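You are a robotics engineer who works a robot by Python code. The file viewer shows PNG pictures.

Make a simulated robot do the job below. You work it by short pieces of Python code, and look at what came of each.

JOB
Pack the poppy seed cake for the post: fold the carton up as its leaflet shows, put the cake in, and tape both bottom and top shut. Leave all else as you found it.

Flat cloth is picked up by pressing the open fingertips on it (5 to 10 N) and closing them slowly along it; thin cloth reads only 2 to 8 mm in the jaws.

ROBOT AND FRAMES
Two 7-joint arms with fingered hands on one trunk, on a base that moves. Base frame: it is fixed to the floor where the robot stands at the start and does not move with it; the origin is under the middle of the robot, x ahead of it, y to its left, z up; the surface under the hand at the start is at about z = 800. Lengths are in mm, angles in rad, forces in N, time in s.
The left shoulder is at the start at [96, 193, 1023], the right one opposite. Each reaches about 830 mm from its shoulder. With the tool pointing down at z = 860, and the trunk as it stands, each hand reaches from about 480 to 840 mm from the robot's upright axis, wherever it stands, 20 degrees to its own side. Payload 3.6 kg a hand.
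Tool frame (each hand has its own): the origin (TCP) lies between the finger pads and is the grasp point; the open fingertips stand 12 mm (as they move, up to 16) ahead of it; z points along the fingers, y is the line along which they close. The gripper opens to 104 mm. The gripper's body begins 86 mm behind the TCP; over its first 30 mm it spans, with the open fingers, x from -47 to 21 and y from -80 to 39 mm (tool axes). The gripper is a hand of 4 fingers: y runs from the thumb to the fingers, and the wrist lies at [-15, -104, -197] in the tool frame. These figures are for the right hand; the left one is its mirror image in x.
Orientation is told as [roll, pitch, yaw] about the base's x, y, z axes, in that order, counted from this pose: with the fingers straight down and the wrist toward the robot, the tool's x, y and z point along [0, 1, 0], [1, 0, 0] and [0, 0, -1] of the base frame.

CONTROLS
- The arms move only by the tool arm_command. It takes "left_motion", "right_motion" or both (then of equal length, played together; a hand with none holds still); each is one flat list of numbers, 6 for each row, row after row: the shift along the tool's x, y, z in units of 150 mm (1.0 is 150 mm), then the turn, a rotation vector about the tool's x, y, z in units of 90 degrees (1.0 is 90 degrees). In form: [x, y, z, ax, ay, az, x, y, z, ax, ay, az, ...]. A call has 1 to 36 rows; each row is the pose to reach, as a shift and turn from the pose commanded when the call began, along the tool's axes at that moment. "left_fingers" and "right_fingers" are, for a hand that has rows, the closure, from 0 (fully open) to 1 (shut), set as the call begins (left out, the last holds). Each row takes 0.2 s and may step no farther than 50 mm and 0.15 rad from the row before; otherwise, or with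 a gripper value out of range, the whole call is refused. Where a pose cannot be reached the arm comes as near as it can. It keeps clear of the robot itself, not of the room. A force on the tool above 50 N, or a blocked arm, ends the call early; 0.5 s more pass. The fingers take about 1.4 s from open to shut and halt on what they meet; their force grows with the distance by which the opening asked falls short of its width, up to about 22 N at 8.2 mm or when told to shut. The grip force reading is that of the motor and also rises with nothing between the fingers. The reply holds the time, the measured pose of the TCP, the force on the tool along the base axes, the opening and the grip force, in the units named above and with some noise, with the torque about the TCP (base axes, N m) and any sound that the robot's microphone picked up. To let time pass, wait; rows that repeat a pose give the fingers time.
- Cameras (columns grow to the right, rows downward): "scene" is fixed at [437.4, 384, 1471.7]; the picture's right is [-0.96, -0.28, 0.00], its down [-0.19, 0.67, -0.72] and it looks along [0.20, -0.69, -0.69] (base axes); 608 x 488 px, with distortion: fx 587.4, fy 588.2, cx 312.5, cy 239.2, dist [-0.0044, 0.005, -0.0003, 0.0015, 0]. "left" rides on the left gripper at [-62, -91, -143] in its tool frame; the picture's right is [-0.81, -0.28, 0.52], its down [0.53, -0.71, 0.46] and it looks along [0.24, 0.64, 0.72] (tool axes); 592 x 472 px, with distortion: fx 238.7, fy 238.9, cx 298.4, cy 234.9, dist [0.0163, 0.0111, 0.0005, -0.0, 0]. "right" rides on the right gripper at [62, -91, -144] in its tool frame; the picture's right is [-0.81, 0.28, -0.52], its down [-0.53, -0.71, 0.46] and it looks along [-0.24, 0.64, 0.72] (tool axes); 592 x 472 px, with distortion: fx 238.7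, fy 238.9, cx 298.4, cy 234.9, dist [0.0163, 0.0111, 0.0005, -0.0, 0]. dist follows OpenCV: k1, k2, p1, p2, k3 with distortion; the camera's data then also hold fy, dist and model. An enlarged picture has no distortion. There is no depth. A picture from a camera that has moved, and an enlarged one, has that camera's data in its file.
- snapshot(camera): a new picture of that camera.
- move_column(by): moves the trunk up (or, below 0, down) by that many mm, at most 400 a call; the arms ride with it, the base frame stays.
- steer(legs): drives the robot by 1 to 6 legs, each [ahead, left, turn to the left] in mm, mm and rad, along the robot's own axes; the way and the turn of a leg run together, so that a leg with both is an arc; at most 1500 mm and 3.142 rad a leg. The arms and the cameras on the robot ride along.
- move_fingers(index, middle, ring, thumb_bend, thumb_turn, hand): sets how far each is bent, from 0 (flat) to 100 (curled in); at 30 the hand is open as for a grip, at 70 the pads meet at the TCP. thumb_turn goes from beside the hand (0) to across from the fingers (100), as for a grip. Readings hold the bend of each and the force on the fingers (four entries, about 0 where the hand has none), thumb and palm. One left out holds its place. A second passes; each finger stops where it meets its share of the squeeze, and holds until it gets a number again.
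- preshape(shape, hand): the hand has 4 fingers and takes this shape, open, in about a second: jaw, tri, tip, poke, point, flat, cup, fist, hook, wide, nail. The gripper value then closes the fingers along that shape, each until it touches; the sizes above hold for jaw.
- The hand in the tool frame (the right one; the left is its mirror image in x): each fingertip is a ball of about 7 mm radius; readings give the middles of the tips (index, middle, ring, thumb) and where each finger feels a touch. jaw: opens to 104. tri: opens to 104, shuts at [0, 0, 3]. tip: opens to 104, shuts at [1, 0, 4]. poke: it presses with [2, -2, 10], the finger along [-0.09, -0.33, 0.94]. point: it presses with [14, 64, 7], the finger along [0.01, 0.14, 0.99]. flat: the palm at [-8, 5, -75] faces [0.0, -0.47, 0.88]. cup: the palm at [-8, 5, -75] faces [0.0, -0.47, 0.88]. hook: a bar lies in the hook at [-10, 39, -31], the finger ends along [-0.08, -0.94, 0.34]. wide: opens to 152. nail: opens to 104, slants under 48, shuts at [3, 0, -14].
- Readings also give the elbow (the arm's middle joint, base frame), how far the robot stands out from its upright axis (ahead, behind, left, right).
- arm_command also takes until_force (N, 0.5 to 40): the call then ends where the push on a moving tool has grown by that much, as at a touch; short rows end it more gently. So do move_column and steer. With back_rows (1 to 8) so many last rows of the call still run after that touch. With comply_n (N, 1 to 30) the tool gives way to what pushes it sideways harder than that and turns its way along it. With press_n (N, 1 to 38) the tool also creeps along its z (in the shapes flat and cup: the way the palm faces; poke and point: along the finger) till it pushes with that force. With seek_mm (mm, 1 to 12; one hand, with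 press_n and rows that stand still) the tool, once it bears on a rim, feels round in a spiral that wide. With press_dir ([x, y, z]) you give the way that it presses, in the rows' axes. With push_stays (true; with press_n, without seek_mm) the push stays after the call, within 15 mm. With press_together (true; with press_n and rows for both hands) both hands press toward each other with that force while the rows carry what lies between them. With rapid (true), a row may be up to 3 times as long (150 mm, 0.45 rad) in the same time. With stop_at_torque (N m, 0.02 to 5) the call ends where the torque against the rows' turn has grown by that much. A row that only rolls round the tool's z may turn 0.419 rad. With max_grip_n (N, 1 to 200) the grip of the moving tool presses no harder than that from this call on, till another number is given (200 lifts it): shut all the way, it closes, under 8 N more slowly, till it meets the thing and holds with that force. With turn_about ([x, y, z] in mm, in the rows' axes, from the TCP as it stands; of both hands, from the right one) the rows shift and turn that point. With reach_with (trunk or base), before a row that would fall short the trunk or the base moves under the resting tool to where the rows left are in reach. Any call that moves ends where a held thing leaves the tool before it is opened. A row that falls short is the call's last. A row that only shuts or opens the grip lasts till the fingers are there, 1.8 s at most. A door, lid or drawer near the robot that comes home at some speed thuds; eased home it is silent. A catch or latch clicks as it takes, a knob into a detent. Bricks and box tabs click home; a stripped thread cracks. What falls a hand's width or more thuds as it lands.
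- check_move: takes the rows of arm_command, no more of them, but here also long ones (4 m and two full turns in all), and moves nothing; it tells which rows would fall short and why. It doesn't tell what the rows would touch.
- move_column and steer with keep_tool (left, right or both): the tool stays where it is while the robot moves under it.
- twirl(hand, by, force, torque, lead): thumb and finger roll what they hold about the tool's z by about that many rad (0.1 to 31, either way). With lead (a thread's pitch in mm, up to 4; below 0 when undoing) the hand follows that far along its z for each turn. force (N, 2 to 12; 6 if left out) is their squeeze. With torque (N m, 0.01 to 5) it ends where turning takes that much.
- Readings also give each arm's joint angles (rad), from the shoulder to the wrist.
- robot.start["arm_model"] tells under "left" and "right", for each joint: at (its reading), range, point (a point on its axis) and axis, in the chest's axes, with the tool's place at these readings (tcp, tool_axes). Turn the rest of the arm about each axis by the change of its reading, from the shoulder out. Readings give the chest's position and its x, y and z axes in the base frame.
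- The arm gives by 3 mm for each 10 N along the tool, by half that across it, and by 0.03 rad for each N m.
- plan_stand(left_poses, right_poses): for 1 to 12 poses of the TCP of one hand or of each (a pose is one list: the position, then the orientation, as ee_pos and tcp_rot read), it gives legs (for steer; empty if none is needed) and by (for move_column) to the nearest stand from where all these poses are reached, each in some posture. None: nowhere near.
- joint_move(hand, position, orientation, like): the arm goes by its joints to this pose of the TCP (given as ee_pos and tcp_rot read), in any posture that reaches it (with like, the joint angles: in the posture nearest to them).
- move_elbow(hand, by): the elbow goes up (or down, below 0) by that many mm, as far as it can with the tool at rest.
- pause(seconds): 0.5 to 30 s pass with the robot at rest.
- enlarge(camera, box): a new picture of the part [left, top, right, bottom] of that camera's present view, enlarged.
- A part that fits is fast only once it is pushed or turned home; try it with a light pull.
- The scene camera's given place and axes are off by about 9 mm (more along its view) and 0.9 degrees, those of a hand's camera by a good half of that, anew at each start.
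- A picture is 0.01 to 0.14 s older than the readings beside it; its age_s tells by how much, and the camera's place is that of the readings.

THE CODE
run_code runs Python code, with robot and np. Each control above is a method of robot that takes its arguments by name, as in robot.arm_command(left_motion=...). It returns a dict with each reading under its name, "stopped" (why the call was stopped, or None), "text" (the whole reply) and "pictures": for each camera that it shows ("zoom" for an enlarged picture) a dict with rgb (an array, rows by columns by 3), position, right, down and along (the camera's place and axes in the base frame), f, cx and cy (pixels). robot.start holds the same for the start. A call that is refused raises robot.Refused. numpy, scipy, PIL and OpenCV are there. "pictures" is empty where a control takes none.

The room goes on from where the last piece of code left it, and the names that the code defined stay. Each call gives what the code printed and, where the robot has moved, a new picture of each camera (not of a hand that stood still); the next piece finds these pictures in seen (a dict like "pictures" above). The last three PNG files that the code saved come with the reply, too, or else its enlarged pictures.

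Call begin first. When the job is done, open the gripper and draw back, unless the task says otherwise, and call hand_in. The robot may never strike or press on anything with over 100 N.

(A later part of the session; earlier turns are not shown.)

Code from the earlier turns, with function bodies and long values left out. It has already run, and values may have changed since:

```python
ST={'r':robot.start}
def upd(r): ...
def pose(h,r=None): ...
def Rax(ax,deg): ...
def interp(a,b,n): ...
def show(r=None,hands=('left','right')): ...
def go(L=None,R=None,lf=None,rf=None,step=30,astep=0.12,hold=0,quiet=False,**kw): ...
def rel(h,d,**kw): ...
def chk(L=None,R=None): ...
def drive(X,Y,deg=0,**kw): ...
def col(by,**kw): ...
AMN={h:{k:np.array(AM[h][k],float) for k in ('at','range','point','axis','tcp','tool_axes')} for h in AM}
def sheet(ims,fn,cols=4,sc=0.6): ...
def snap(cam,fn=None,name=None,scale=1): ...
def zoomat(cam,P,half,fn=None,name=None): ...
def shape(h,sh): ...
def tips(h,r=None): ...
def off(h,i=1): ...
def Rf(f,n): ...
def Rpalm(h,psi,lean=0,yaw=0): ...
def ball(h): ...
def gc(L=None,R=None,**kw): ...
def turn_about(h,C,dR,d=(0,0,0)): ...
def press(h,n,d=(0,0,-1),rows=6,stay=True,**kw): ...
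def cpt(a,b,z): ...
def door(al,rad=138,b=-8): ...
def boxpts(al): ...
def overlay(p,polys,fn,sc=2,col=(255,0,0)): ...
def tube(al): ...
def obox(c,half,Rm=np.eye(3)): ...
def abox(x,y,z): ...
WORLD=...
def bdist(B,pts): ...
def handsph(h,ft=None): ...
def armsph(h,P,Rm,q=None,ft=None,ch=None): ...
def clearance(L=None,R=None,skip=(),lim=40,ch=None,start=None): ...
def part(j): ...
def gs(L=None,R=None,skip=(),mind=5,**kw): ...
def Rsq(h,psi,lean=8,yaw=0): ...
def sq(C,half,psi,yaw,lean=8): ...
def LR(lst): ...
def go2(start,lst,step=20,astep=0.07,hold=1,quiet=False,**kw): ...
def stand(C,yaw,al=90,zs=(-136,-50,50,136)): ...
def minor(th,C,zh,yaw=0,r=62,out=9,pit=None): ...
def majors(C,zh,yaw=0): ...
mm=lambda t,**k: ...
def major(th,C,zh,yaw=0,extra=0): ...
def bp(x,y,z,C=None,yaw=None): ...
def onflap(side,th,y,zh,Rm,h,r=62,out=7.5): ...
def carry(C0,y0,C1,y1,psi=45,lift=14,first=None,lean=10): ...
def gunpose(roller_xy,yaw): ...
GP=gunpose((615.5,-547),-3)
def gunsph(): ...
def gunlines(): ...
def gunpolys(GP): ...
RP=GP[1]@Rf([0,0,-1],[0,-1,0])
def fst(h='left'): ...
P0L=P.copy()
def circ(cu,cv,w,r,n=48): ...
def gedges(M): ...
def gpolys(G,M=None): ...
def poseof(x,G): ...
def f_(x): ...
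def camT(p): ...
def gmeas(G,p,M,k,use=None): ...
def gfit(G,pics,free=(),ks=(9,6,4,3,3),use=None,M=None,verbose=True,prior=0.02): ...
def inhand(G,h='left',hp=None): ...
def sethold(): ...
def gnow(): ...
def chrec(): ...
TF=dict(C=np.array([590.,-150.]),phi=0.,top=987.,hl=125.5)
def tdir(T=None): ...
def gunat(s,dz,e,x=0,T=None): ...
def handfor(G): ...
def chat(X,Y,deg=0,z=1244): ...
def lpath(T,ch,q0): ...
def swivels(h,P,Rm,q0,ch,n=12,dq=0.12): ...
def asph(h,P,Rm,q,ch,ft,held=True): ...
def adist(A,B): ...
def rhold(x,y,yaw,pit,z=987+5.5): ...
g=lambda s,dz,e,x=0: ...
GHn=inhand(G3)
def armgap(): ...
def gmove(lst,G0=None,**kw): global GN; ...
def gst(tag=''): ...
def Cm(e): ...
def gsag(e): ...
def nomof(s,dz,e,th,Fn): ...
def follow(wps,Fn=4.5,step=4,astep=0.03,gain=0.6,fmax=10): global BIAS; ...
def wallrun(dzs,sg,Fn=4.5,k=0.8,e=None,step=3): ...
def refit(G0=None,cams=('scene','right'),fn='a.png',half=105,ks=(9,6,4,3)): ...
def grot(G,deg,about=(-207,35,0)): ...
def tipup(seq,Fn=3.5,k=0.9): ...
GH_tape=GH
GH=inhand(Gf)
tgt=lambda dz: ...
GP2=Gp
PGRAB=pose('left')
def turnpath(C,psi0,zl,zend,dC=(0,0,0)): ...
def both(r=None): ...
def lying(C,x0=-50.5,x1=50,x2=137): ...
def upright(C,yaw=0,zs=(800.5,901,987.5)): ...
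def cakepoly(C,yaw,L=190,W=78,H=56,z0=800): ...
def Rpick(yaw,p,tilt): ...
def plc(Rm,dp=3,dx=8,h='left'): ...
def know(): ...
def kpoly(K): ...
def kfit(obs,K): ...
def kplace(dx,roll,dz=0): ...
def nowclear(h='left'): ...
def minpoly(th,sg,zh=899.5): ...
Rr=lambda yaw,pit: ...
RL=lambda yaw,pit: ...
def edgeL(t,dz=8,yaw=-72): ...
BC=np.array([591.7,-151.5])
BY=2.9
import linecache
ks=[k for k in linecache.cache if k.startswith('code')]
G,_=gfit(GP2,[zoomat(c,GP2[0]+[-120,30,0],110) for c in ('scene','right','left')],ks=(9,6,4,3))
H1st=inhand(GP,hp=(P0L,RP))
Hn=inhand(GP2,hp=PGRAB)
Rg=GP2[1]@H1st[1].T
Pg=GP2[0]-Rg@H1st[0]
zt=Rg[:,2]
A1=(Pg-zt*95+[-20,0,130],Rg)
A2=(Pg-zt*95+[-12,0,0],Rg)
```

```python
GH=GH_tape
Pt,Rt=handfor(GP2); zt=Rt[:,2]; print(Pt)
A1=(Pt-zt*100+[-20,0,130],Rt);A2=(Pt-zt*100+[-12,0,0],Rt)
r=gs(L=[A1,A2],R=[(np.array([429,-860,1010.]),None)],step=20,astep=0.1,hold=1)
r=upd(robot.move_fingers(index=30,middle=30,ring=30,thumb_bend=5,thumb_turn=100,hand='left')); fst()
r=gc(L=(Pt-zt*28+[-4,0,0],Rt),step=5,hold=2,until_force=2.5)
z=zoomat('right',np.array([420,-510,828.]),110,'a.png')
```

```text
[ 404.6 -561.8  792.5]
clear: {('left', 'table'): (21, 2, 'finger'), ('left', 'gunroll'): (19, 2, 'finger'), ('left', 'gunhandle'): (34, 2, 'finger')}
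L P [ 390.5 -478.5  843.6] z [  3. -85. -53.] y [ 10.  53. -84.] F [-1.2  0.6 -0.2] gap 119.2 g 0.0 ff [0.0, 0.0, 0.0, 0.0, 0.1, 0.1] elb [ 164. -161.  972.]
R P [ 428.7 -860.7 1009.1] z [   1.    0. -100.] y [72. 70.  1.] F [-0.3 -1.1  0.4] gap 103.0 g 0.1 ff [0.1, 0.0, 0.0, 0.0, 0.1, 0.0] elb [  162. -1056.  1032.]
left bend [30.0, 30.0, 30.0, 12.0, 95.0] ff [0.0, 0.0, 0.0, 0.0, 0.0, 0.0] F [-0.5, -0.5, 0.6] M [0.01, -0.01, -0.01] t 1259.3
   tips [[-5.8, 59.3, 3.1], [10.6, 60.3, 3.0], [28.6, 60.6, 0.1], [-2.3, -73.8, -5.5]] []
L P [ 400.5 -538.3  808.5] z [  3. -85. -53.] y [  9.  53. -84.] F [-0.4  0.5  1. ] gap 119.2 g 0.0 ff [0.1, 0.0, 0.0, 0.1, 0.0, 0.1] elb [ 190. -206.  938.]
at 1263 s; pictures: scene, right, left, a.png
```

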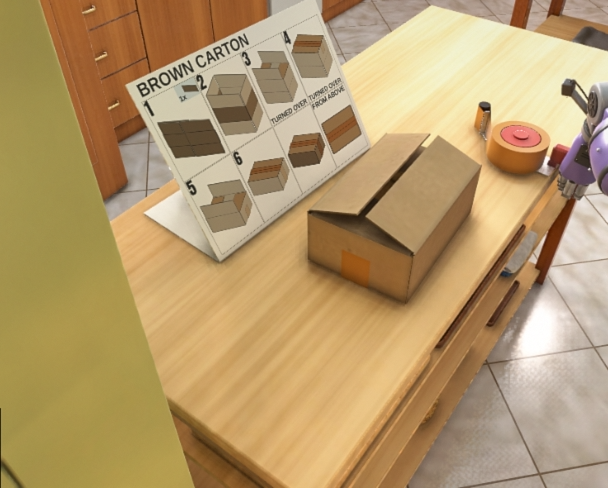

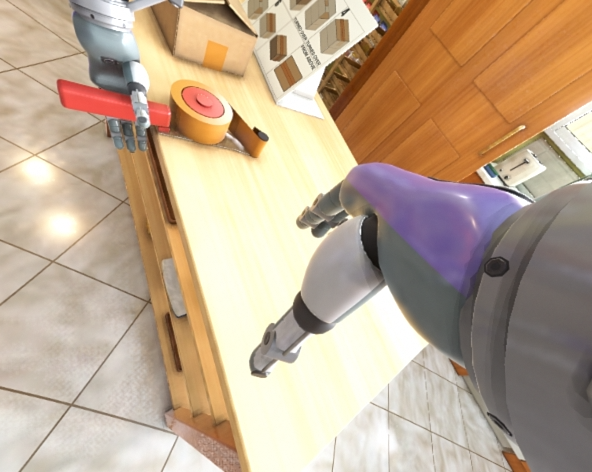

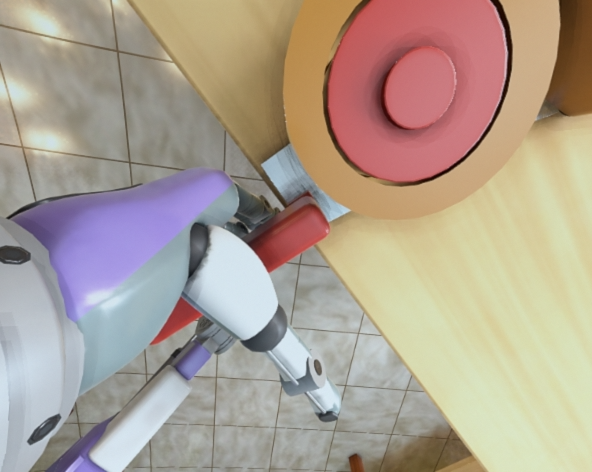

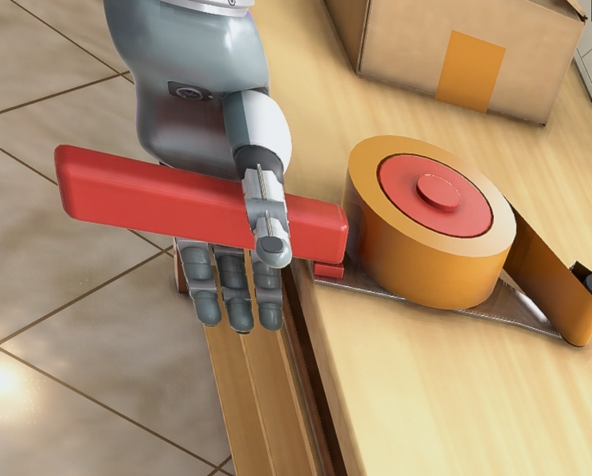

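```python
r=go(L=(Pt-zt*7+[-2,0,0],Rt),step=1.5,hold=2,until_force=1.5); fst()
for b in (60,85,100,100):
    r=upd(robot.move_fingers(index=b,middle=b,ring=b,hand='left')); fst()
    if np.linalg.norm(r['left_force'])>15: break
z=zoomat('right',np.array([450,-510,828.]),130,'a.png')
```

```text
L P [ 400.8 -555.6  794.6] z [  3. -85. -53.] y [  9.  53. -84.] F [0.4 0.8 1. ] gap 119.8 g 0.1 ff [0.0, 0.0, 0.1, 0.0, 0.0, 0.1] elb [ 193. -219.  928.]
left bend [30.0, 30.0, 30.0, 8.0, 95.0] ff [0.0, 0.0, 0.1, 0.0, 0.0, 0.1] F [0.7, 0.6, 1.0] M [0.0, 0.0, -0.03] t 1266.5
   tips [[-5.8, 59.3, 3.1], [10.6, 60.3, 3.0], [28.6, 60.6, 0.1], [-2.7, -76.0, -5.2]] []
left bend [48.0, 57.0, 58.0, 8.0, 95.0] ff [0.1, 0.0, 0.0, 0.0, 0.0, 0.1] F [0.5, -0.7, -0.4] M [-0.01, 0.02, 0.01] t 1267.8
   tips [[-7.3, 31.5, 7.1], [10.6, 23.8, 4.5], [27.4, 23.2, 1.5], [-2.7, -76.0, -5.2]] []
left bend [77.0, 81.0, 81.0, 8.0, 95.0] ff [1.6, 0.1, 0.0, 0.0, 0.0, 0.0] F [-0.6, -0.4, -1.7] M [-0.1, 0.02, -0.02] t 1269.1
   tips [[-4.3, -8.8, -7.2], [10.5, -13.1, -18.0], [24.7, -14.3, -20.1], [-1.8, -76.0, -6.0]] [('left_touch', [[-10.9, 18.4, -66.4], None, None, None])]
left bend [84.0, 93.0, 91.0, 7.0, 95.0] ff [1.7, 0.1, 0.1, 0.0, 0.0, 0.1] F [0.7, 1.0, -2.2] M [-0.13, 0.04, -0.07] t 1270.4
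   tips [[-1.8, -18.9, -22.4], [9.1, -18.4, -42.6], [22.5, -22.3, -45.4], [-1.8, -76.0, -6.0]] [('left_touch', [[-10.7, 18.4, -65.6], None, None, None])]
left bend [85.0, 98.0, 97.0, 7.0, 95.0] ff [4.3, 2.7, 0.7, 0.1, 0.0, 0.0] F [0.2, 0.2, -1.1] M [-0.06, 0.09, 0.09] t 1271.7
   tips [[-3.0, -17.8, -25.5], [9.2, -9.8, -54.6], [24.3, -15.8, -58.0], [-1.8, -76.0, -6.0]] [('left_touch', [[-11.3, 20.2, -66.7], [8.9, -7.1, -59.2], [24.1, -11.9, -61.9], None])]
at 1272 s; pictures: scene, left, a.png
```

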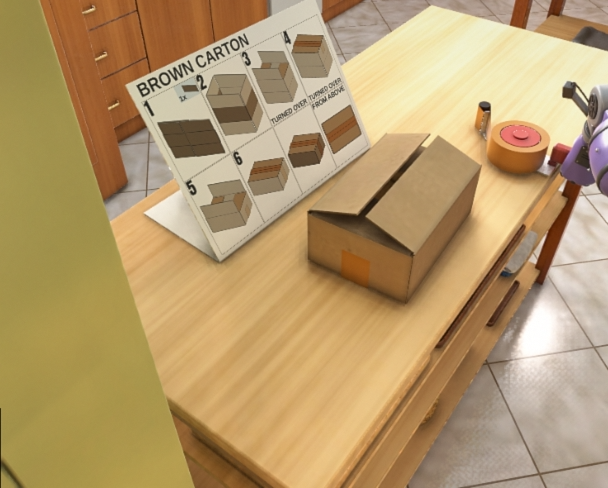

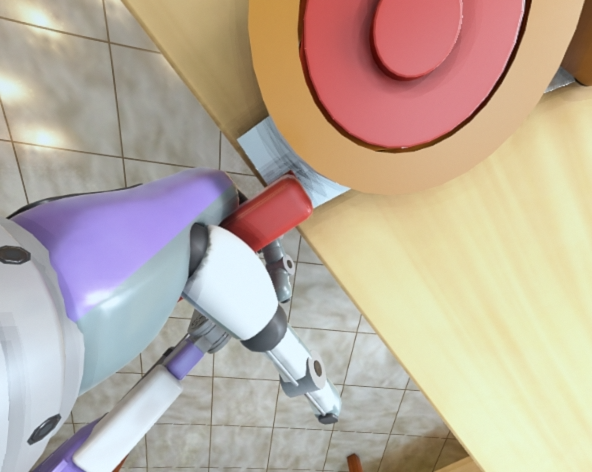

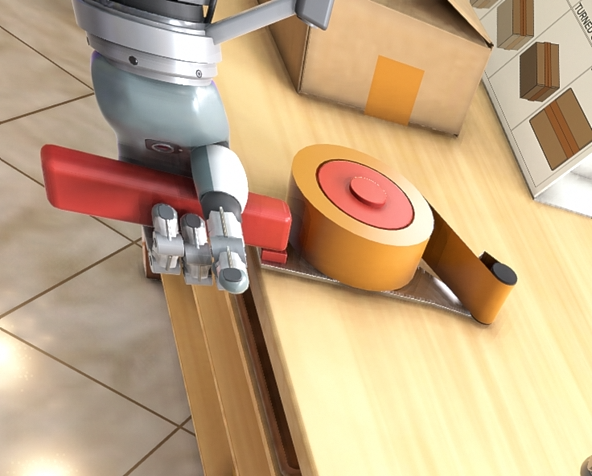

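```python
for i in range(7):
    r=upd(robot.move_fingers(index=100,middle=100,ring=100,hand='left')); print(r['left_bend'],r['left_finger forces'],r['left_force'],r['left_gripper_force'])
    ff=r['left_finger forces']
    if min(ff[:3])>9 or max(ff)>35: break
fst()
z=zoomat('right',np.array([450,-510,828.]),130,'a.png')
```

```text
[86.0, 100.0, 99.0, 7.0, 95.0] [5.7, 8.0, 7.3, 0.0, 0.1, 8.8] [-1.2, -0.4, -0.2] 15.7
[87.0, 99.0, 98.0, 7.0, 95.0] [6.3, 8.1, 9.0, 0.0, 0.0, 9.7] [-0.3, 0.0, 0.7] 16.5
[89.0, 99.0, 99.0, 7.0, 95.0] [6.8, 8.7, 9.9, 0.0, 0.0, 11.7] [-0.3, 0.1, -0.4] 19.0
[90.0, 99.0, 99.0, 7.0, 95.0] [6.6, 9.0, 10.2, 0.0, 0.0, 12.7] [-0.2, 0.1, 0.1] 19.0
[92.0, 99.0, 99.0, 7.0, 95.0] [6.4, 9.1, 12.2, 0.1, 0.0, 14.3] [0.0, 0.4, 0.4] 21.0
[93.0, 99.0, 99.0, 7.0, 95.0] [6.7, 9.2, 11.1, 0.0, 0.1, 13.5] [-0.5, -0.6, 0.3] 19.9
[95.0, 99.0, 99.0, 7.0, 95.0] [6.7, 9.4, 11.1, 0.1, 0.0, 14.2] [-0.4, -1.4, -0.1] 20.8
left bend [95.0, 99.0, 99.0, 7.0, 95.0] ff [6.7, 9.4, 11.1, 0.1, 0.0, 14.2] F [-0.4, -1.4, -0.1] M [-0.08, 0.18, -0.06] t 1278.1
   tips [[-3.3, -13.5, -49.2], [9.6, -8.3, -56.9], [25.0, -11.9, -61.3], [-1.8, -76.0, -6.0]] [('left_touch', [[-10.4, 20.4, -67.7], [8.5, -5.3, -59.9], [23.6, -10.1, -64.3], None])]
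at 1278 s; pictures: scene, left, a.png
```

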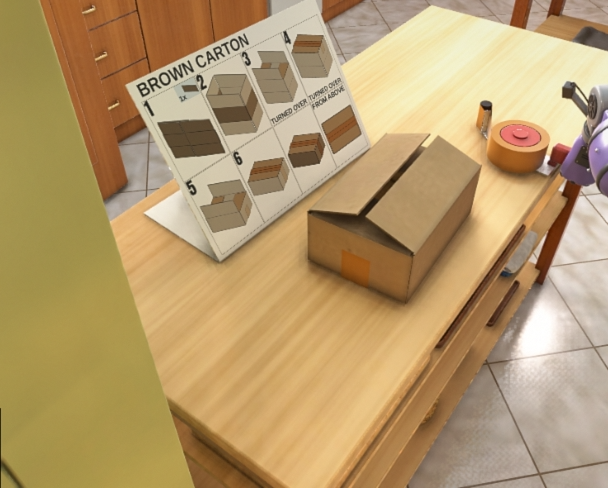

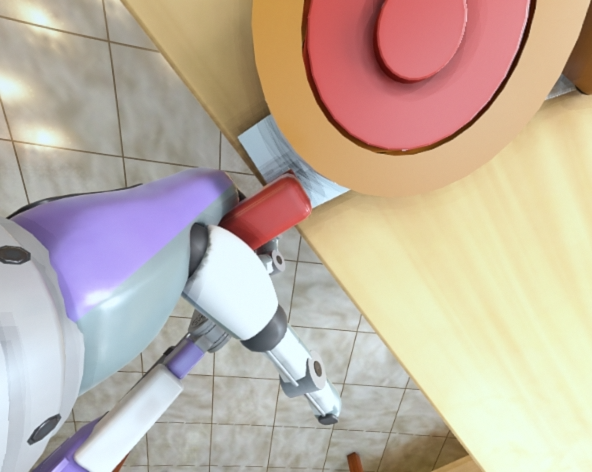

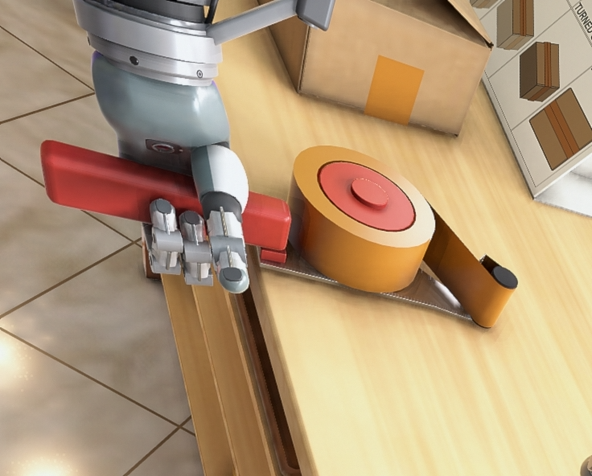

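```python
for i in range(5):
    r=upd(robot.move_fingers(index=100,middle=100,ring=100,hand='left')); print(r['left_bend'],r['left_finger forces'],r['left_force'],r['left_gripper_force'])
    ff=r['left_finger forces']
    if ff[0]>11 or max(ff)>35: break
r=upd(robot.move_fingers(thumb_bend=35,hand='left')); fst()
P,Rm=pose('left'); PL2=(P.copy(),Rm.copy())
r=go(L=(P+[0,0,25],Rm),step=4,hold=3); fst()
z=zoomat('right',np.array([470,-520,835.]),170,'a.png')
```

```text
[96.0, 99.0, 99.0, 7.0, 95.0] [6.5, 9.1, 9.6, 0.0, 0.0, 12.9] [0.6, 0.0, -0.9] 19.2
[99.0, 99.0, 99.0, 6.0, 95.0] [13.8, 7.3, 11.1, 0.1, 0.1, 15.3] [-0.3, -0.9, 0.2] 23.8
left bend [99.0, 100.0, 99.0, 33.0, 99.0] ff [18.7, 9.3, 13.2, 0.1, 0.7, 19.9] F [-0.2, -0.3, 0.5] M [-0.06, 0.15, -0.05] t 1280.9
   tips [[-6.0, -6.4, -55.9], [9.3, -8.2, -57.4], [24.1, -11.8, -61.5], [1.0, -56.6, 1.3]] [('left_touch', [[-10.5, 21.6, -69.0], [9.4, -4.3, -62.0], [23.8, -9.0, -63.2], [-7.6, -19.5, -69.7]])]
L P [ 401.1 -555.   819.3] z [  3. -85. -52.] y [  9.  52. -85.] F [ 0.8 -0.9 -3.7] gap 62.6 g 33.8 ff [23.2, 10.1, 13.4, 0.0, 0.5, 21.0] elb [ 202. -219.  934.]
left bend [99.0, 100.0, 99.0, 34.0, 100.0] ff [23.2, 10.1, 13.4, 0.0, 0.5, 21.0] F [0.5, -1.1, -3.7] M [-0.18, 0.52, -0.01] t 1283.0
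   tips [[-7.1, -8.6, -56.8], [8.1, -8.5, -56.7], [23.1, -12.4, -60.8], [1.0, -57.9, 1.9]] [('left_touch', [[-9.6, 21.0, -69.3], [8.3, -4.7, -61.4], [22.7, -10.1, -64.2], [-7.3, -20.6, -69.9]])]
at 1283 s; pictures: scene, left, a.png
```

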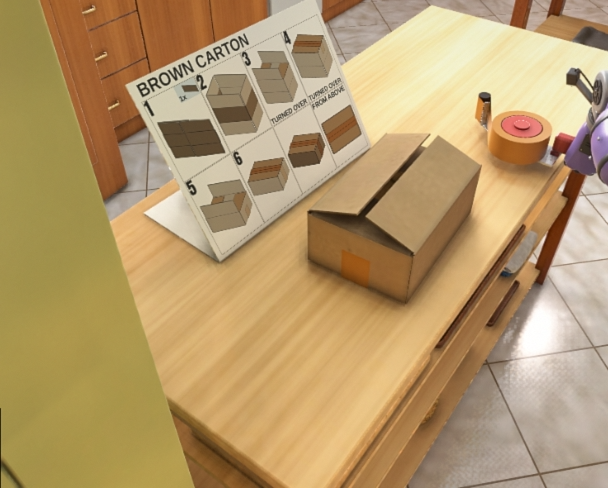

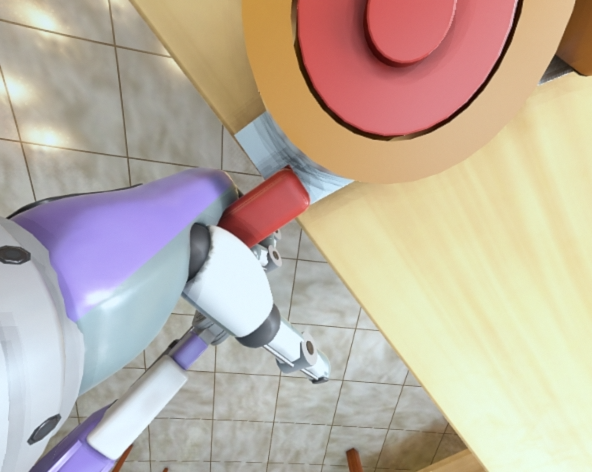

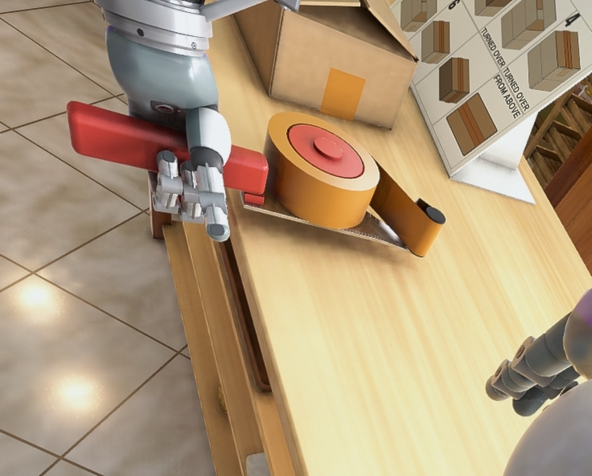

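```python
r=go(L=(PL2[0]+[0,0,70],PL2[1]),step=6,hold=2,quiet=True); 
sethold(); WORLD_gun={k:WORLD.pop(k) for k in ('gunroll','gunhandle')}
TF.update(C=np.array([591.7,-151.5]),top=903.5,phi=-2.9); print(tdir())
r=col(130); show(); print(gnow()[0])
b=handfor((np.array([500,-470,1080.]),gunat(0,0,70)[1]))
a=pose('left'); mid=interp(a,b,2)[0]; mid=(mid[0]+[0,0,20],mid[1])
r=gs(L=[mid,b],step=20,astep=0.1,hold=2); fst(); print(r['left_joint angles'])
for i in range(2):
    r=upd(robot.move_fingers(index=100,middle=100,ring=100,hand='left')); print(r['left_bend'],r['left_finger forces'],r['left_gripper_force'])
pr_=snap('right');pl_=snap('left')
sheet([overlay(p,gpolys(gnow()),None,sc=1,col=(0,0,255)) for p in (pr_,pl_)],'a.png',cols=2,sc=1.5)
```

```text
(array([-0.1,  1. ,  0. ]), array([1. , 0.1, 0. ]))
base T [ -69.9 -595.8] heading rel -0.7 chest [ -37.1 -597.  1244.5] trunk [-465.0, 71.0] out [577.0, 260.0, 416.0, 513.0]
L P [ 400.9 -556.6  996.8] z [  3. -85. -53.] y [ 10.  53. -84.] F [-1.1 -0.8 -3.6] gap 59.8 g 26.0 ff [23.1, 6.7, 6.9, 0.0, 0.9, 14.5] elb [ 191. -258. 1053.]
R P [ 429.7 -858.7 1139.3] z [   0.    0. -100.] y [72. 70.  1.] F [ 0.2 -0.   0.7] gap 103.0 g 0.1 ff [0.0, 0.0, 0.0, 0.0, 0.0, 0.1] elb [  156. -1035.  1155.]
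[ 606.3 -539.8 1034.8]
clear: all > 40
L P [ 531.9 -371.8 1261.7] z [ 49.  80. -36.] y [ 87. -48.  11.] F [ 0.6 -0.3 -3.9] gap 59.3 g 31.7 ff [16.4, 7.9, 12.1, 0.0, 3.7, 23.9] elb [ 199. -233. 1388.]
left bend [99.0, 100.0, 99.0, 33.0, 100.0] ff [16.4, 7.9, 12.1, 0.0, 3.7, 23.9] F [0.5, -0.5, -3.9] M [0.37, -0.23, -0.04] t 1294.3
   tips [[-6.0, -6.2, -56.3], [8.2, -6.9, -56.7], [24.0, -10.9, -60.7], [1.3, -50.0, 4.0]] [('left_touch', [[-6.3, -5.3, -59.6], [9.5, -4.9, -62.0], [23.7, -8.7, -63.5], [-6.8, -21.9, -70.6]])]
[2.628, 0.665, -2.096, 1.962, 0.66, -1.428, 0.531]
[99.0, 100.0, 99.0, 33.0, 100.0] [17.1, 8.2, 12.7, 0.1, 4.1, 25.2] 33.9
[99.0, 100.0, 99.0, 33.0, 100.0] [17.2, 8.2, 12.6, 0.1, 4.1, 25.1] 33.5
at 1296 s; pictures: scene, right, left, a.png
```

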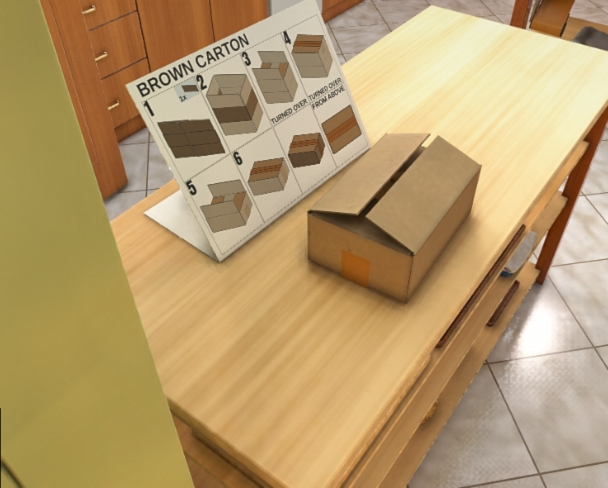

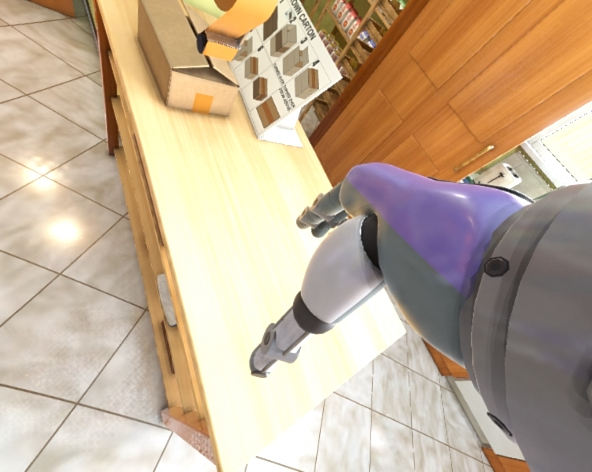

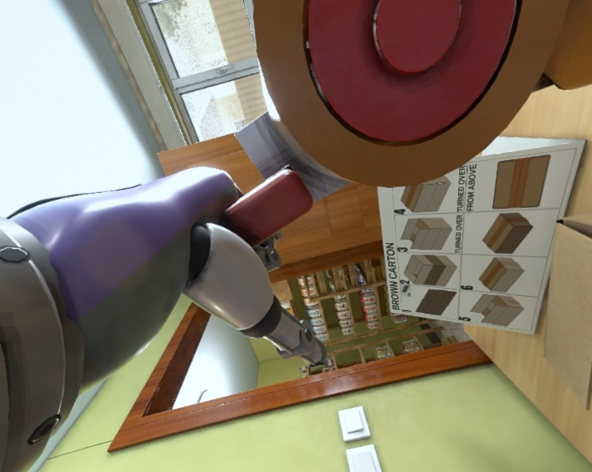

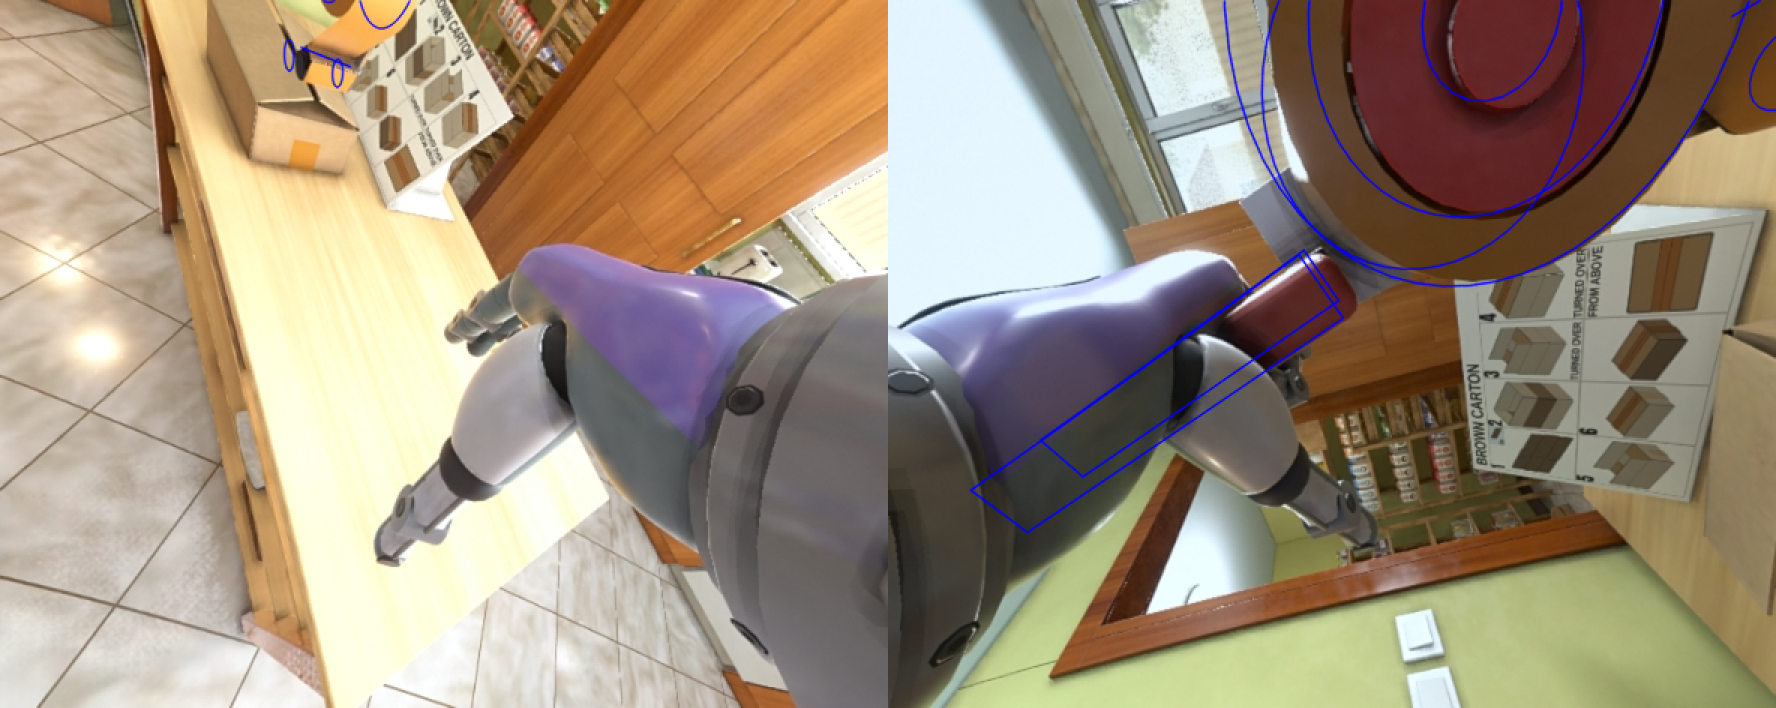

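```python
r=drive(-3.6,-326,7.9); show(r); print(gnow()[0])
r=col(-84); show(r); print(gnow()[0])
r=gs(L=[g(-200,95,85),g(-195,20,88)],step=20,astep=0.08,hold=3); fst(); print(r['left_joint angles'])
G0=gnow(); 
Gf=refit(G0,ks=(16,12,9,6,4,3))
```

```text
base T [  -0.6 -322.9] heading rel 7.7 chest [  32.4 -320.4 1242.9] trunk [-464.0, 73.0] out [618.0, 260.0, 439.0, 511.0]
L P [ 563.2  -16.7 1262.4] z [ 36.  86. -36.] y [ 93. -35.  11.] F [ 0.3 -1.1 -3.2] gap 59.3 g 33.9 ff [17.0, 7.9, 12.5, 0.0, 4.4, 25.4] elb [ 211.   70. 1391.]
R P [ 530.6 -513.4 1138.5] z [   0.    0. -100.] y [60. 80.  1.] F [-0.2 -0.2 -0.1] gap 103.0 g 0.0 ff [0.1, 0.1, 0.1, 0.0, 0.0, 0.0] elb [ 287. -725. 1151.]
[ 544.9 -117.5 1079.6]
base T [  -0.6 -322.8] heading rel 7.7 chest [  56.  -318.  1154.3] trunk [-380.0, 157.0] out [618.0, 265.0, 451.0, 516.0]
L P [ 562.5  -15.6 1178.4] z [ 36.  86. -36.] y [ 93. -34.  11.] F [-0.2 -0.9 -4.2] gap 59.2 g 26.4 ff [13.9, 6.5, 8.8, 0.1, 2.2, 21.7] elb [ 271.   98. 1147.]
R P [ 529.9 -512.7 1055.7] z [   0.    0. -100.] y [61. 80.  0.] F [-1.2 -0.8  0.5] gap 103.0 g 0.1 ff [0.0, 0.0, 0.0, 0.0, 0.0, 0.0] elb [ 305. -726. 1056.]
[ 544.4 -116.   995.4]
clear: {('both', 'arms'): (8, 2, 'held/finger')}
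L P [ 636.1 -311.2 1126.2] z [ 49.  87. -10.] y [ 87. -50.  -5.] F [ 0.4  0.8 -5. ] gap 59.8 g 32.6 ff [15.2, 6.4, 12.7, 0.1, 4.8, 25.1] elb [ 356. -153. 1168.]
left bend [99.0, 100.0, 99.0, 33.0, 100.0] ff [15.2, 6.4, 12.7, 0.1, 4.8, 25.1] F [0.6, 0.6, -5.0] M [0.24, -0.22, -0.02] t 1306.4
   tips [[-5.2, -7.2, -56.2], [8.7, -6.5, -58.0], [25.0, -10.5, -61.1], [1.3, -50.0, 4.0]] [('left_touch', [[-5.3, -5.0, -59.8], [8.9, -5.1, -61.3], [24.0, -9.1, -64.9], [-6.8, -19.9, -70.7]])]
[2.147, -0.145, -1.581, 1.333, 0.176, -1.747, 0.042]
n [149, 148, 24] med 0.25 {}
G [ 610.6 -342.8  917.6] dev from GH: rot(uvw) [ 0.7  2.8 -0.9] pos [  5.   -3.9 -10.2]
at 1306 s; pictures: scene, right, left, a.png
```

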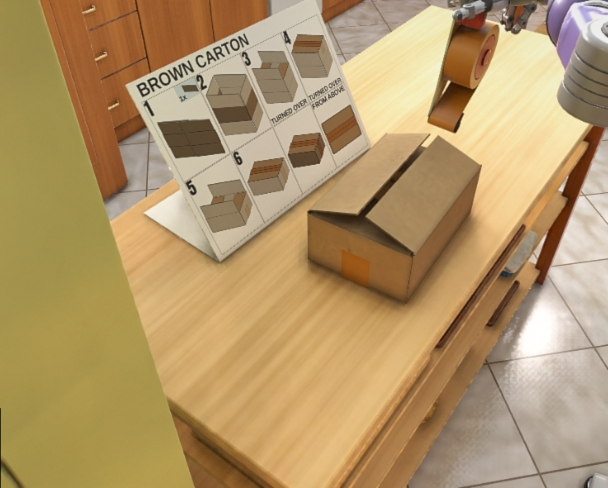

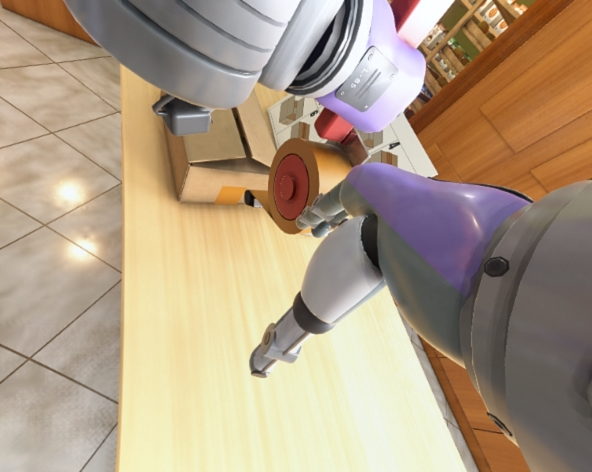

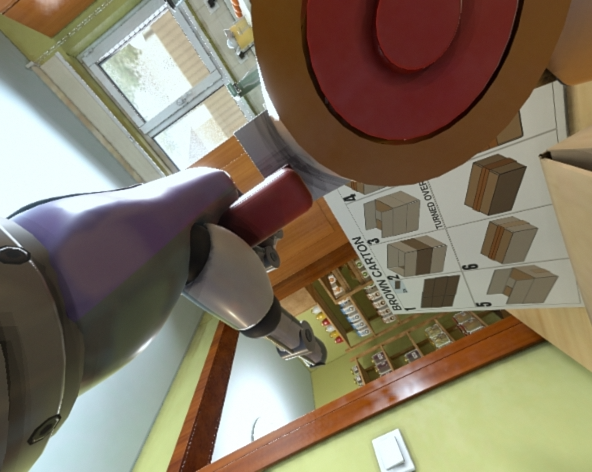

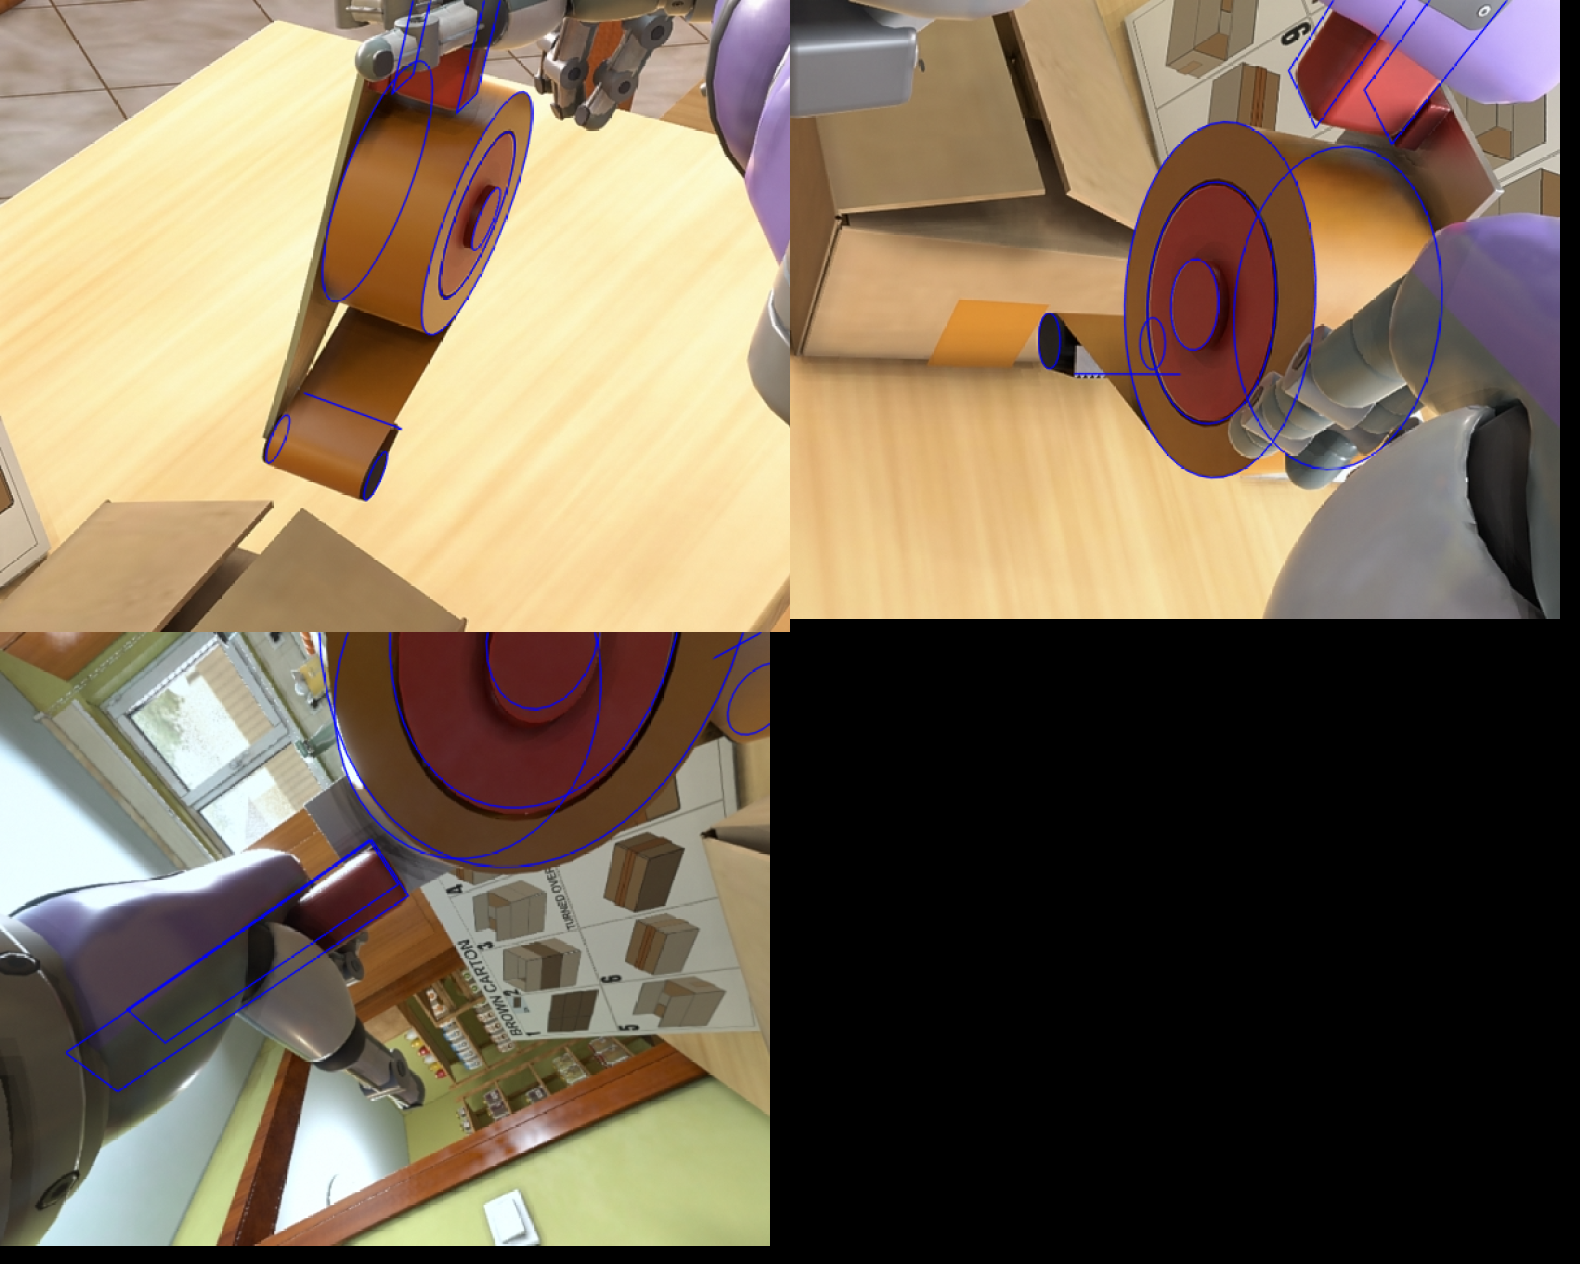

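```python
GH=inhand(Gf); sethold(); GH_tape2=GH
def rh(x,y,yaw,pit,dz):
    p=bp(x,y,0); return rhold(p[0],p[1],yaw+BY,pit,z=TF['top']+dz)
r=gs(L=[g(-185,115,85),g(170,125,60)],step=25,astep=0.08,hold=1,mind=0); print(r['left_joint angles'])
shape('right','flat'); print(ST['r']['right_fingertips'])
H1=rh(27.5,40.5,8,4,62.5)
mid=rh(-27.5,-180,20,20,75)
clearance(R=[mid,H1,rh(27.5,40.5,8,4,1)],skip=('carton',),lim=80)
chk(R=[mid,H1,rh(27.5,40.5,8,4,1)]);
```

```text
clear: {('both', 'arms'): (15, 1, 'held/finger')}
L P [ 612.6  143.6 1196.2] z [ 48.  71. -52.] y [ 87. -47.  17.] F [ 0.4  0.1 -4.2] gap 59.8 g 33.8 ff [15.8, 6.8, 12.8, 0.0, 5.0, 27.0] elb [ 186.  155. 1170.]
[2.149, 1.056, -1.182, 1.655, 0.768, -1.075, -0.265]
[[11.0, 89.5, -17.5], [-9.3, 104.5, -15.6], [-32.0, 95.4, -21.5], [46.5, 53.6, -44.9]]
clear: all > 80
every row is in reach
right fingertips at the last pose, as now bent (base frame): [[531.0, -293.0, 896.0], [541.0, -316.0, 900.0], [527.0, -336.0, 901.0], [492.0, -252.0, 906.0]]
at 1312 s; pictures: scene, right, left
```

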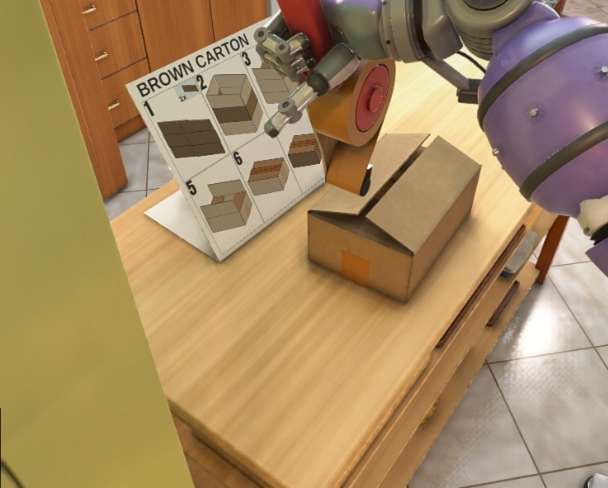

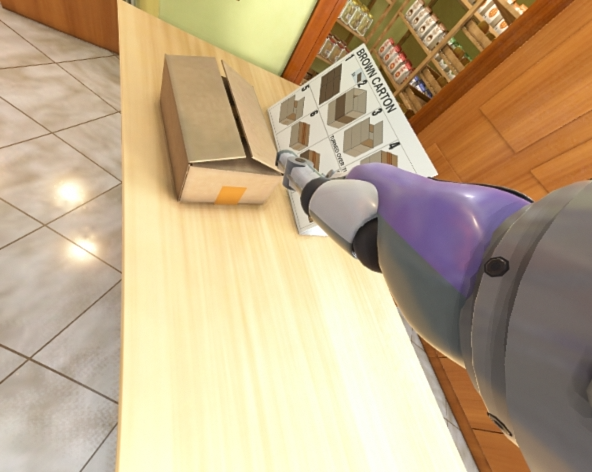

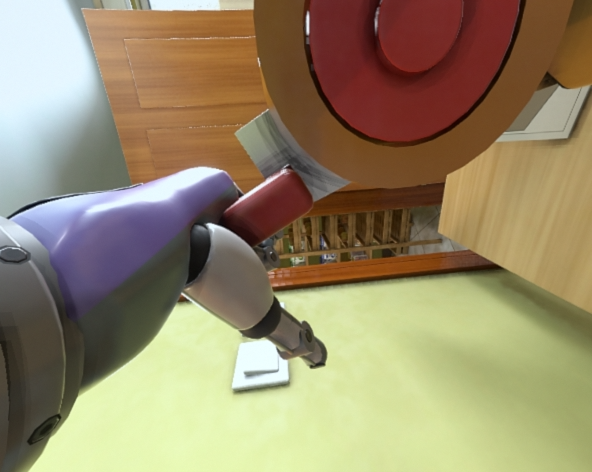

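```python
r=gc(R=[mid,H1],step=25,astep=0.1,hold=2); print(r['right_joint angles']); print(tips('right'), r['right_fingertips'])
r=go(R=rh(27.5,40.5,8,4,38),step=10,hold=0,quiet=True)
r=go(R=rh(27.5,40.5,8,4,1.5),step=4,hold=2,until_force=10); fst('right'); print(r['stopped']); print(tips('right'))
zb=zoomat('scene',np.array([590,-150,900.]),120)
overlay(zb,upright(BC,BY,zs=(800.5,903.5)),'a.png',sc=2,col=(0,0,255));
```

```text
R P [ 528.6 -117.3  905.6] z [ 40.   8. -91.] y [90. 18. 41.] F [-1.1  0.8  0.5] gap 0.2 g 0.1 ff [0.0, 0.0, 0.0, 0.0, 0.1, 0.0] elb [ 327. -437.  946.]
[1.347, -0.035, -1.154, 1.698, -0.211, -1.587, 1.096]
[[ 602.6  -91.3  963.1]
 [ 617.3 -111.3  967.1]
 [ 613.2 -133.6  967.9]
 [ 551.5  -70.5  971.8]] [[10.9, 94.4, -20.9], [-11.6, 105.6, -20.2], [-32.7, 98.2, -24.2], [41.2, 55.9, -47.7]]
R P [ 529.7 -114.4  846.6] z [ 42.   8. -90.] y [89. 17. 43.] F [3.4 0.5 9.3] gap 0.2 g 0.0 ff [2.1, 1.7, 2.1, 0.0, 3.5, 0.0] elb [ 310. -444.  927.]
  off target right 4.0 mm 1.4 deg
right bend [0.0, 0.0, 0.0, 32.0, 0.0] ff [2.1, 1.7, 2.1, 0.0, 3.5, 0.0] F [3.4, -0.7, 9.3] M [0.05, -0.44, -0.11] t 1320.6
   tips [[11.0, 96.3, -25.2], [-11.1, 106.8, -20.1], [-32.7, 98.2, -24.2], [40.1, 57.2, -47.0]] [('left_touch', [[-4.8, -5.1, -59.9], [8.8, -4.7, -60.6], [23.5, -10.1, -64.2], [-6.9, -20.2, -69.8]]), ('right_touch', [[10.9, 94.1, -20.3], [-10.8, 104.7, -15.2], [-33.2, 95.8, -20.2], [40.3, 54.3, -40.5]])]
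None
[[ 602.5  -89.7  910.8]
 [ 618.1 -109.2  910.6]
 [ 612.8 -132.2  910.5]
 [ 553.2  -69.5  913.8]]
at 1321 s; pictures: scene, right, a.png
```

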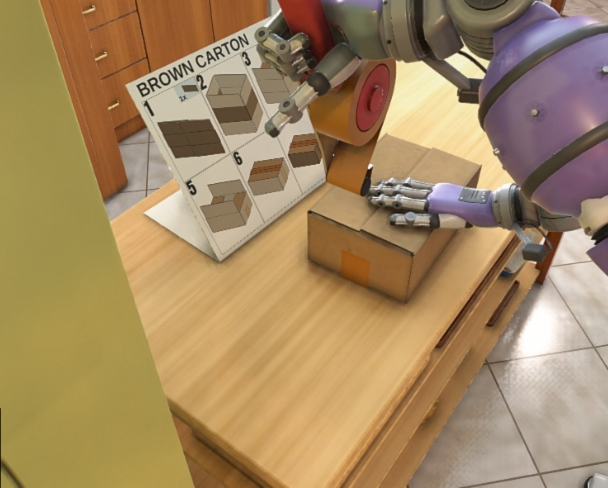

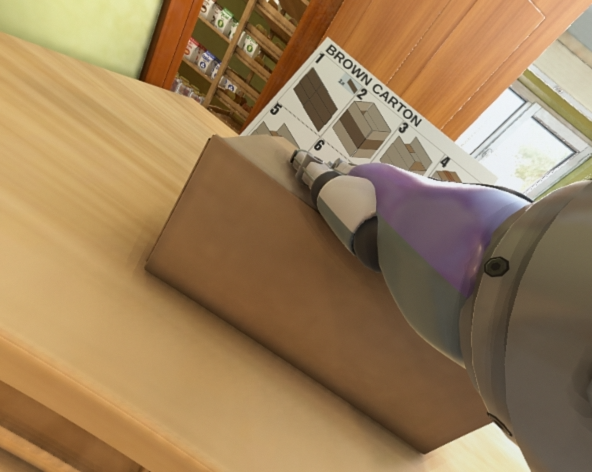

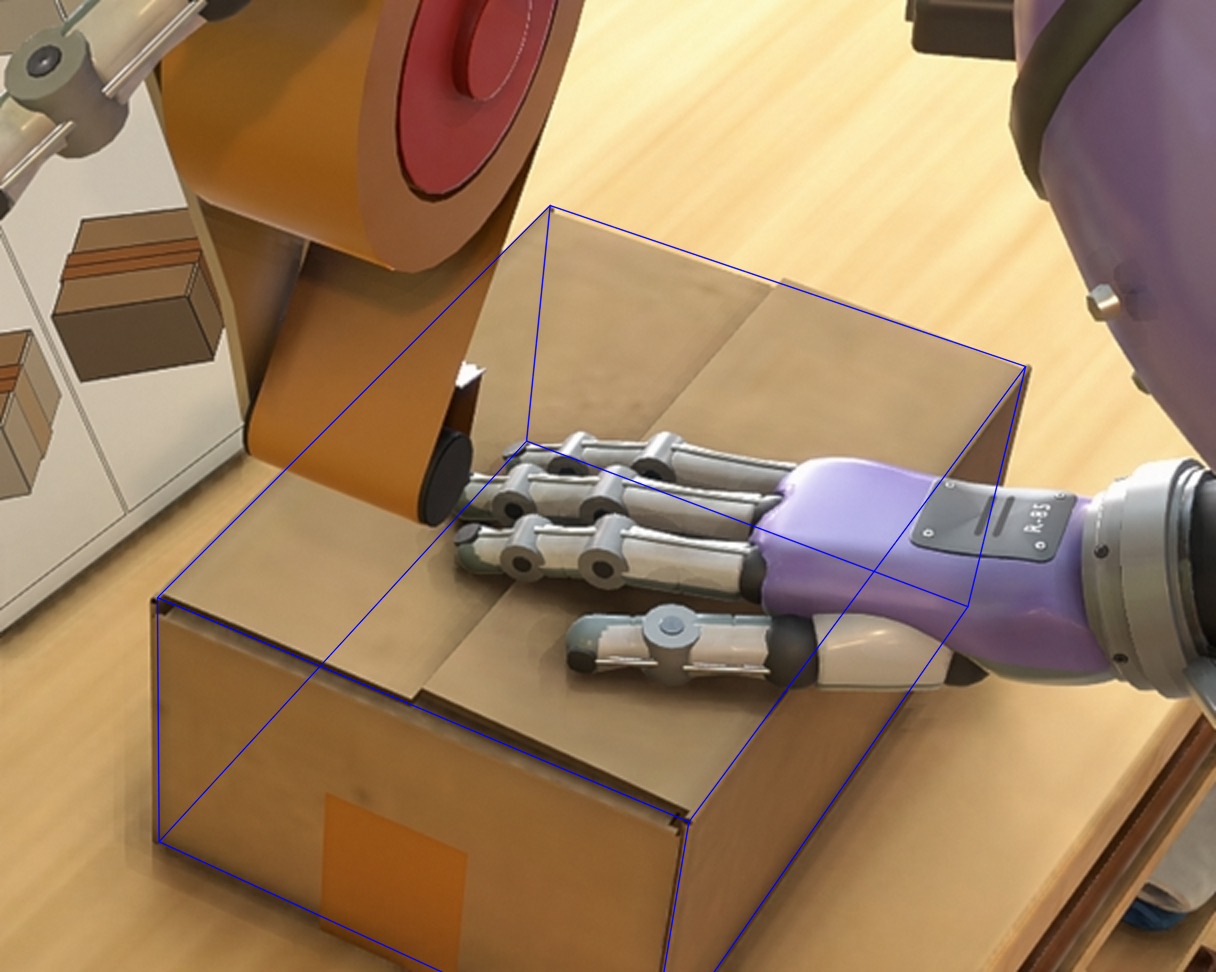

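```python
r=rel('right',[0,0,-7],step=2,hold=3); fst('right'); print(tips('right'))
WORLD['carton']=obox([BC[0],BC[1],852],(87,125,52),Rax('z',BY))
pth=[g(60,125,75),g(-170,115,88),g(-170,0,90),g(-160,-55,90)]
clearance(L=pth,skip=('carton',),lim=100)
chk(L=pth)
print(AMN['left']['range'].T)
zb=zoomat('scene',np.array([590,-150,900.]),110,'a.png')
```

```text
R P [ 530.7 -115.4  843.6] z [ 43.   9. -90.] y [88. 16. 44.] F [ 1.7 -1.7 16.3] gap 0.2 g 0.1 ff [3.1, 3.9, 3.5, 0.1, 5.9, 0.1] elb [ 309. -441.  921.]
  off target right 4.2 mm 0.7 deg
right bend [0.0, 0.0, 0.0, 32.0, 0.0] ff [3.1, 3.9, 3.5, 0.1, 5.9, 0.1] F [1.0, -2.2, 16.3] M [0.06, -0.83, -0.18] t 1322.3
   tips [[12.4, 96.7, -25.3], [-11.3, 106.8, -20.7], [-32.3, 98.1, -24.7], [40.1, 57.2, -47.0]] [('left_touch', [[-4.3, -4.3, -59.9], [8.8, -4.9, -60.9], [24.4, -9.7, -64.3], [-7.3, -20.5, -70.5]]), ('right_touch', [[11.5, 95.1, -19.9], [-11.6, 105.4, -16.3], [-32.5, 96.2, -20.8], [33.5, 34.4, -51.7]])]
[[ 602.8  -89.5  908.9]
 [ 618.2 -110.7  909. ]
 [ 612.7 -133.1  908.6]
 [ 553.4  -70.7  911.3]]
clear: {('left', 'table'): (36, 4, 'held'), ('right', 'table'): (98, 4, 'palm'), ('both', 'arms'): (31, 4, 'elbow/wrist')}
every row is in reach
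left fingertips at the last pose, as now bent (base frame): [[456.0, -518.0, 1061.0], [457.0, -519.0, 1074.0], [452.0, -519.0, 1091.0], [473.0, -446.0, 1064.0]]
[[-1.2 -0.4 -2.6  0.  -2.9 -2.  -3. ]
 [ 3.   2.6  2.6  2.5  2.9  2.   3. ]]
at 1322 s; pictures: scene, a.png
```

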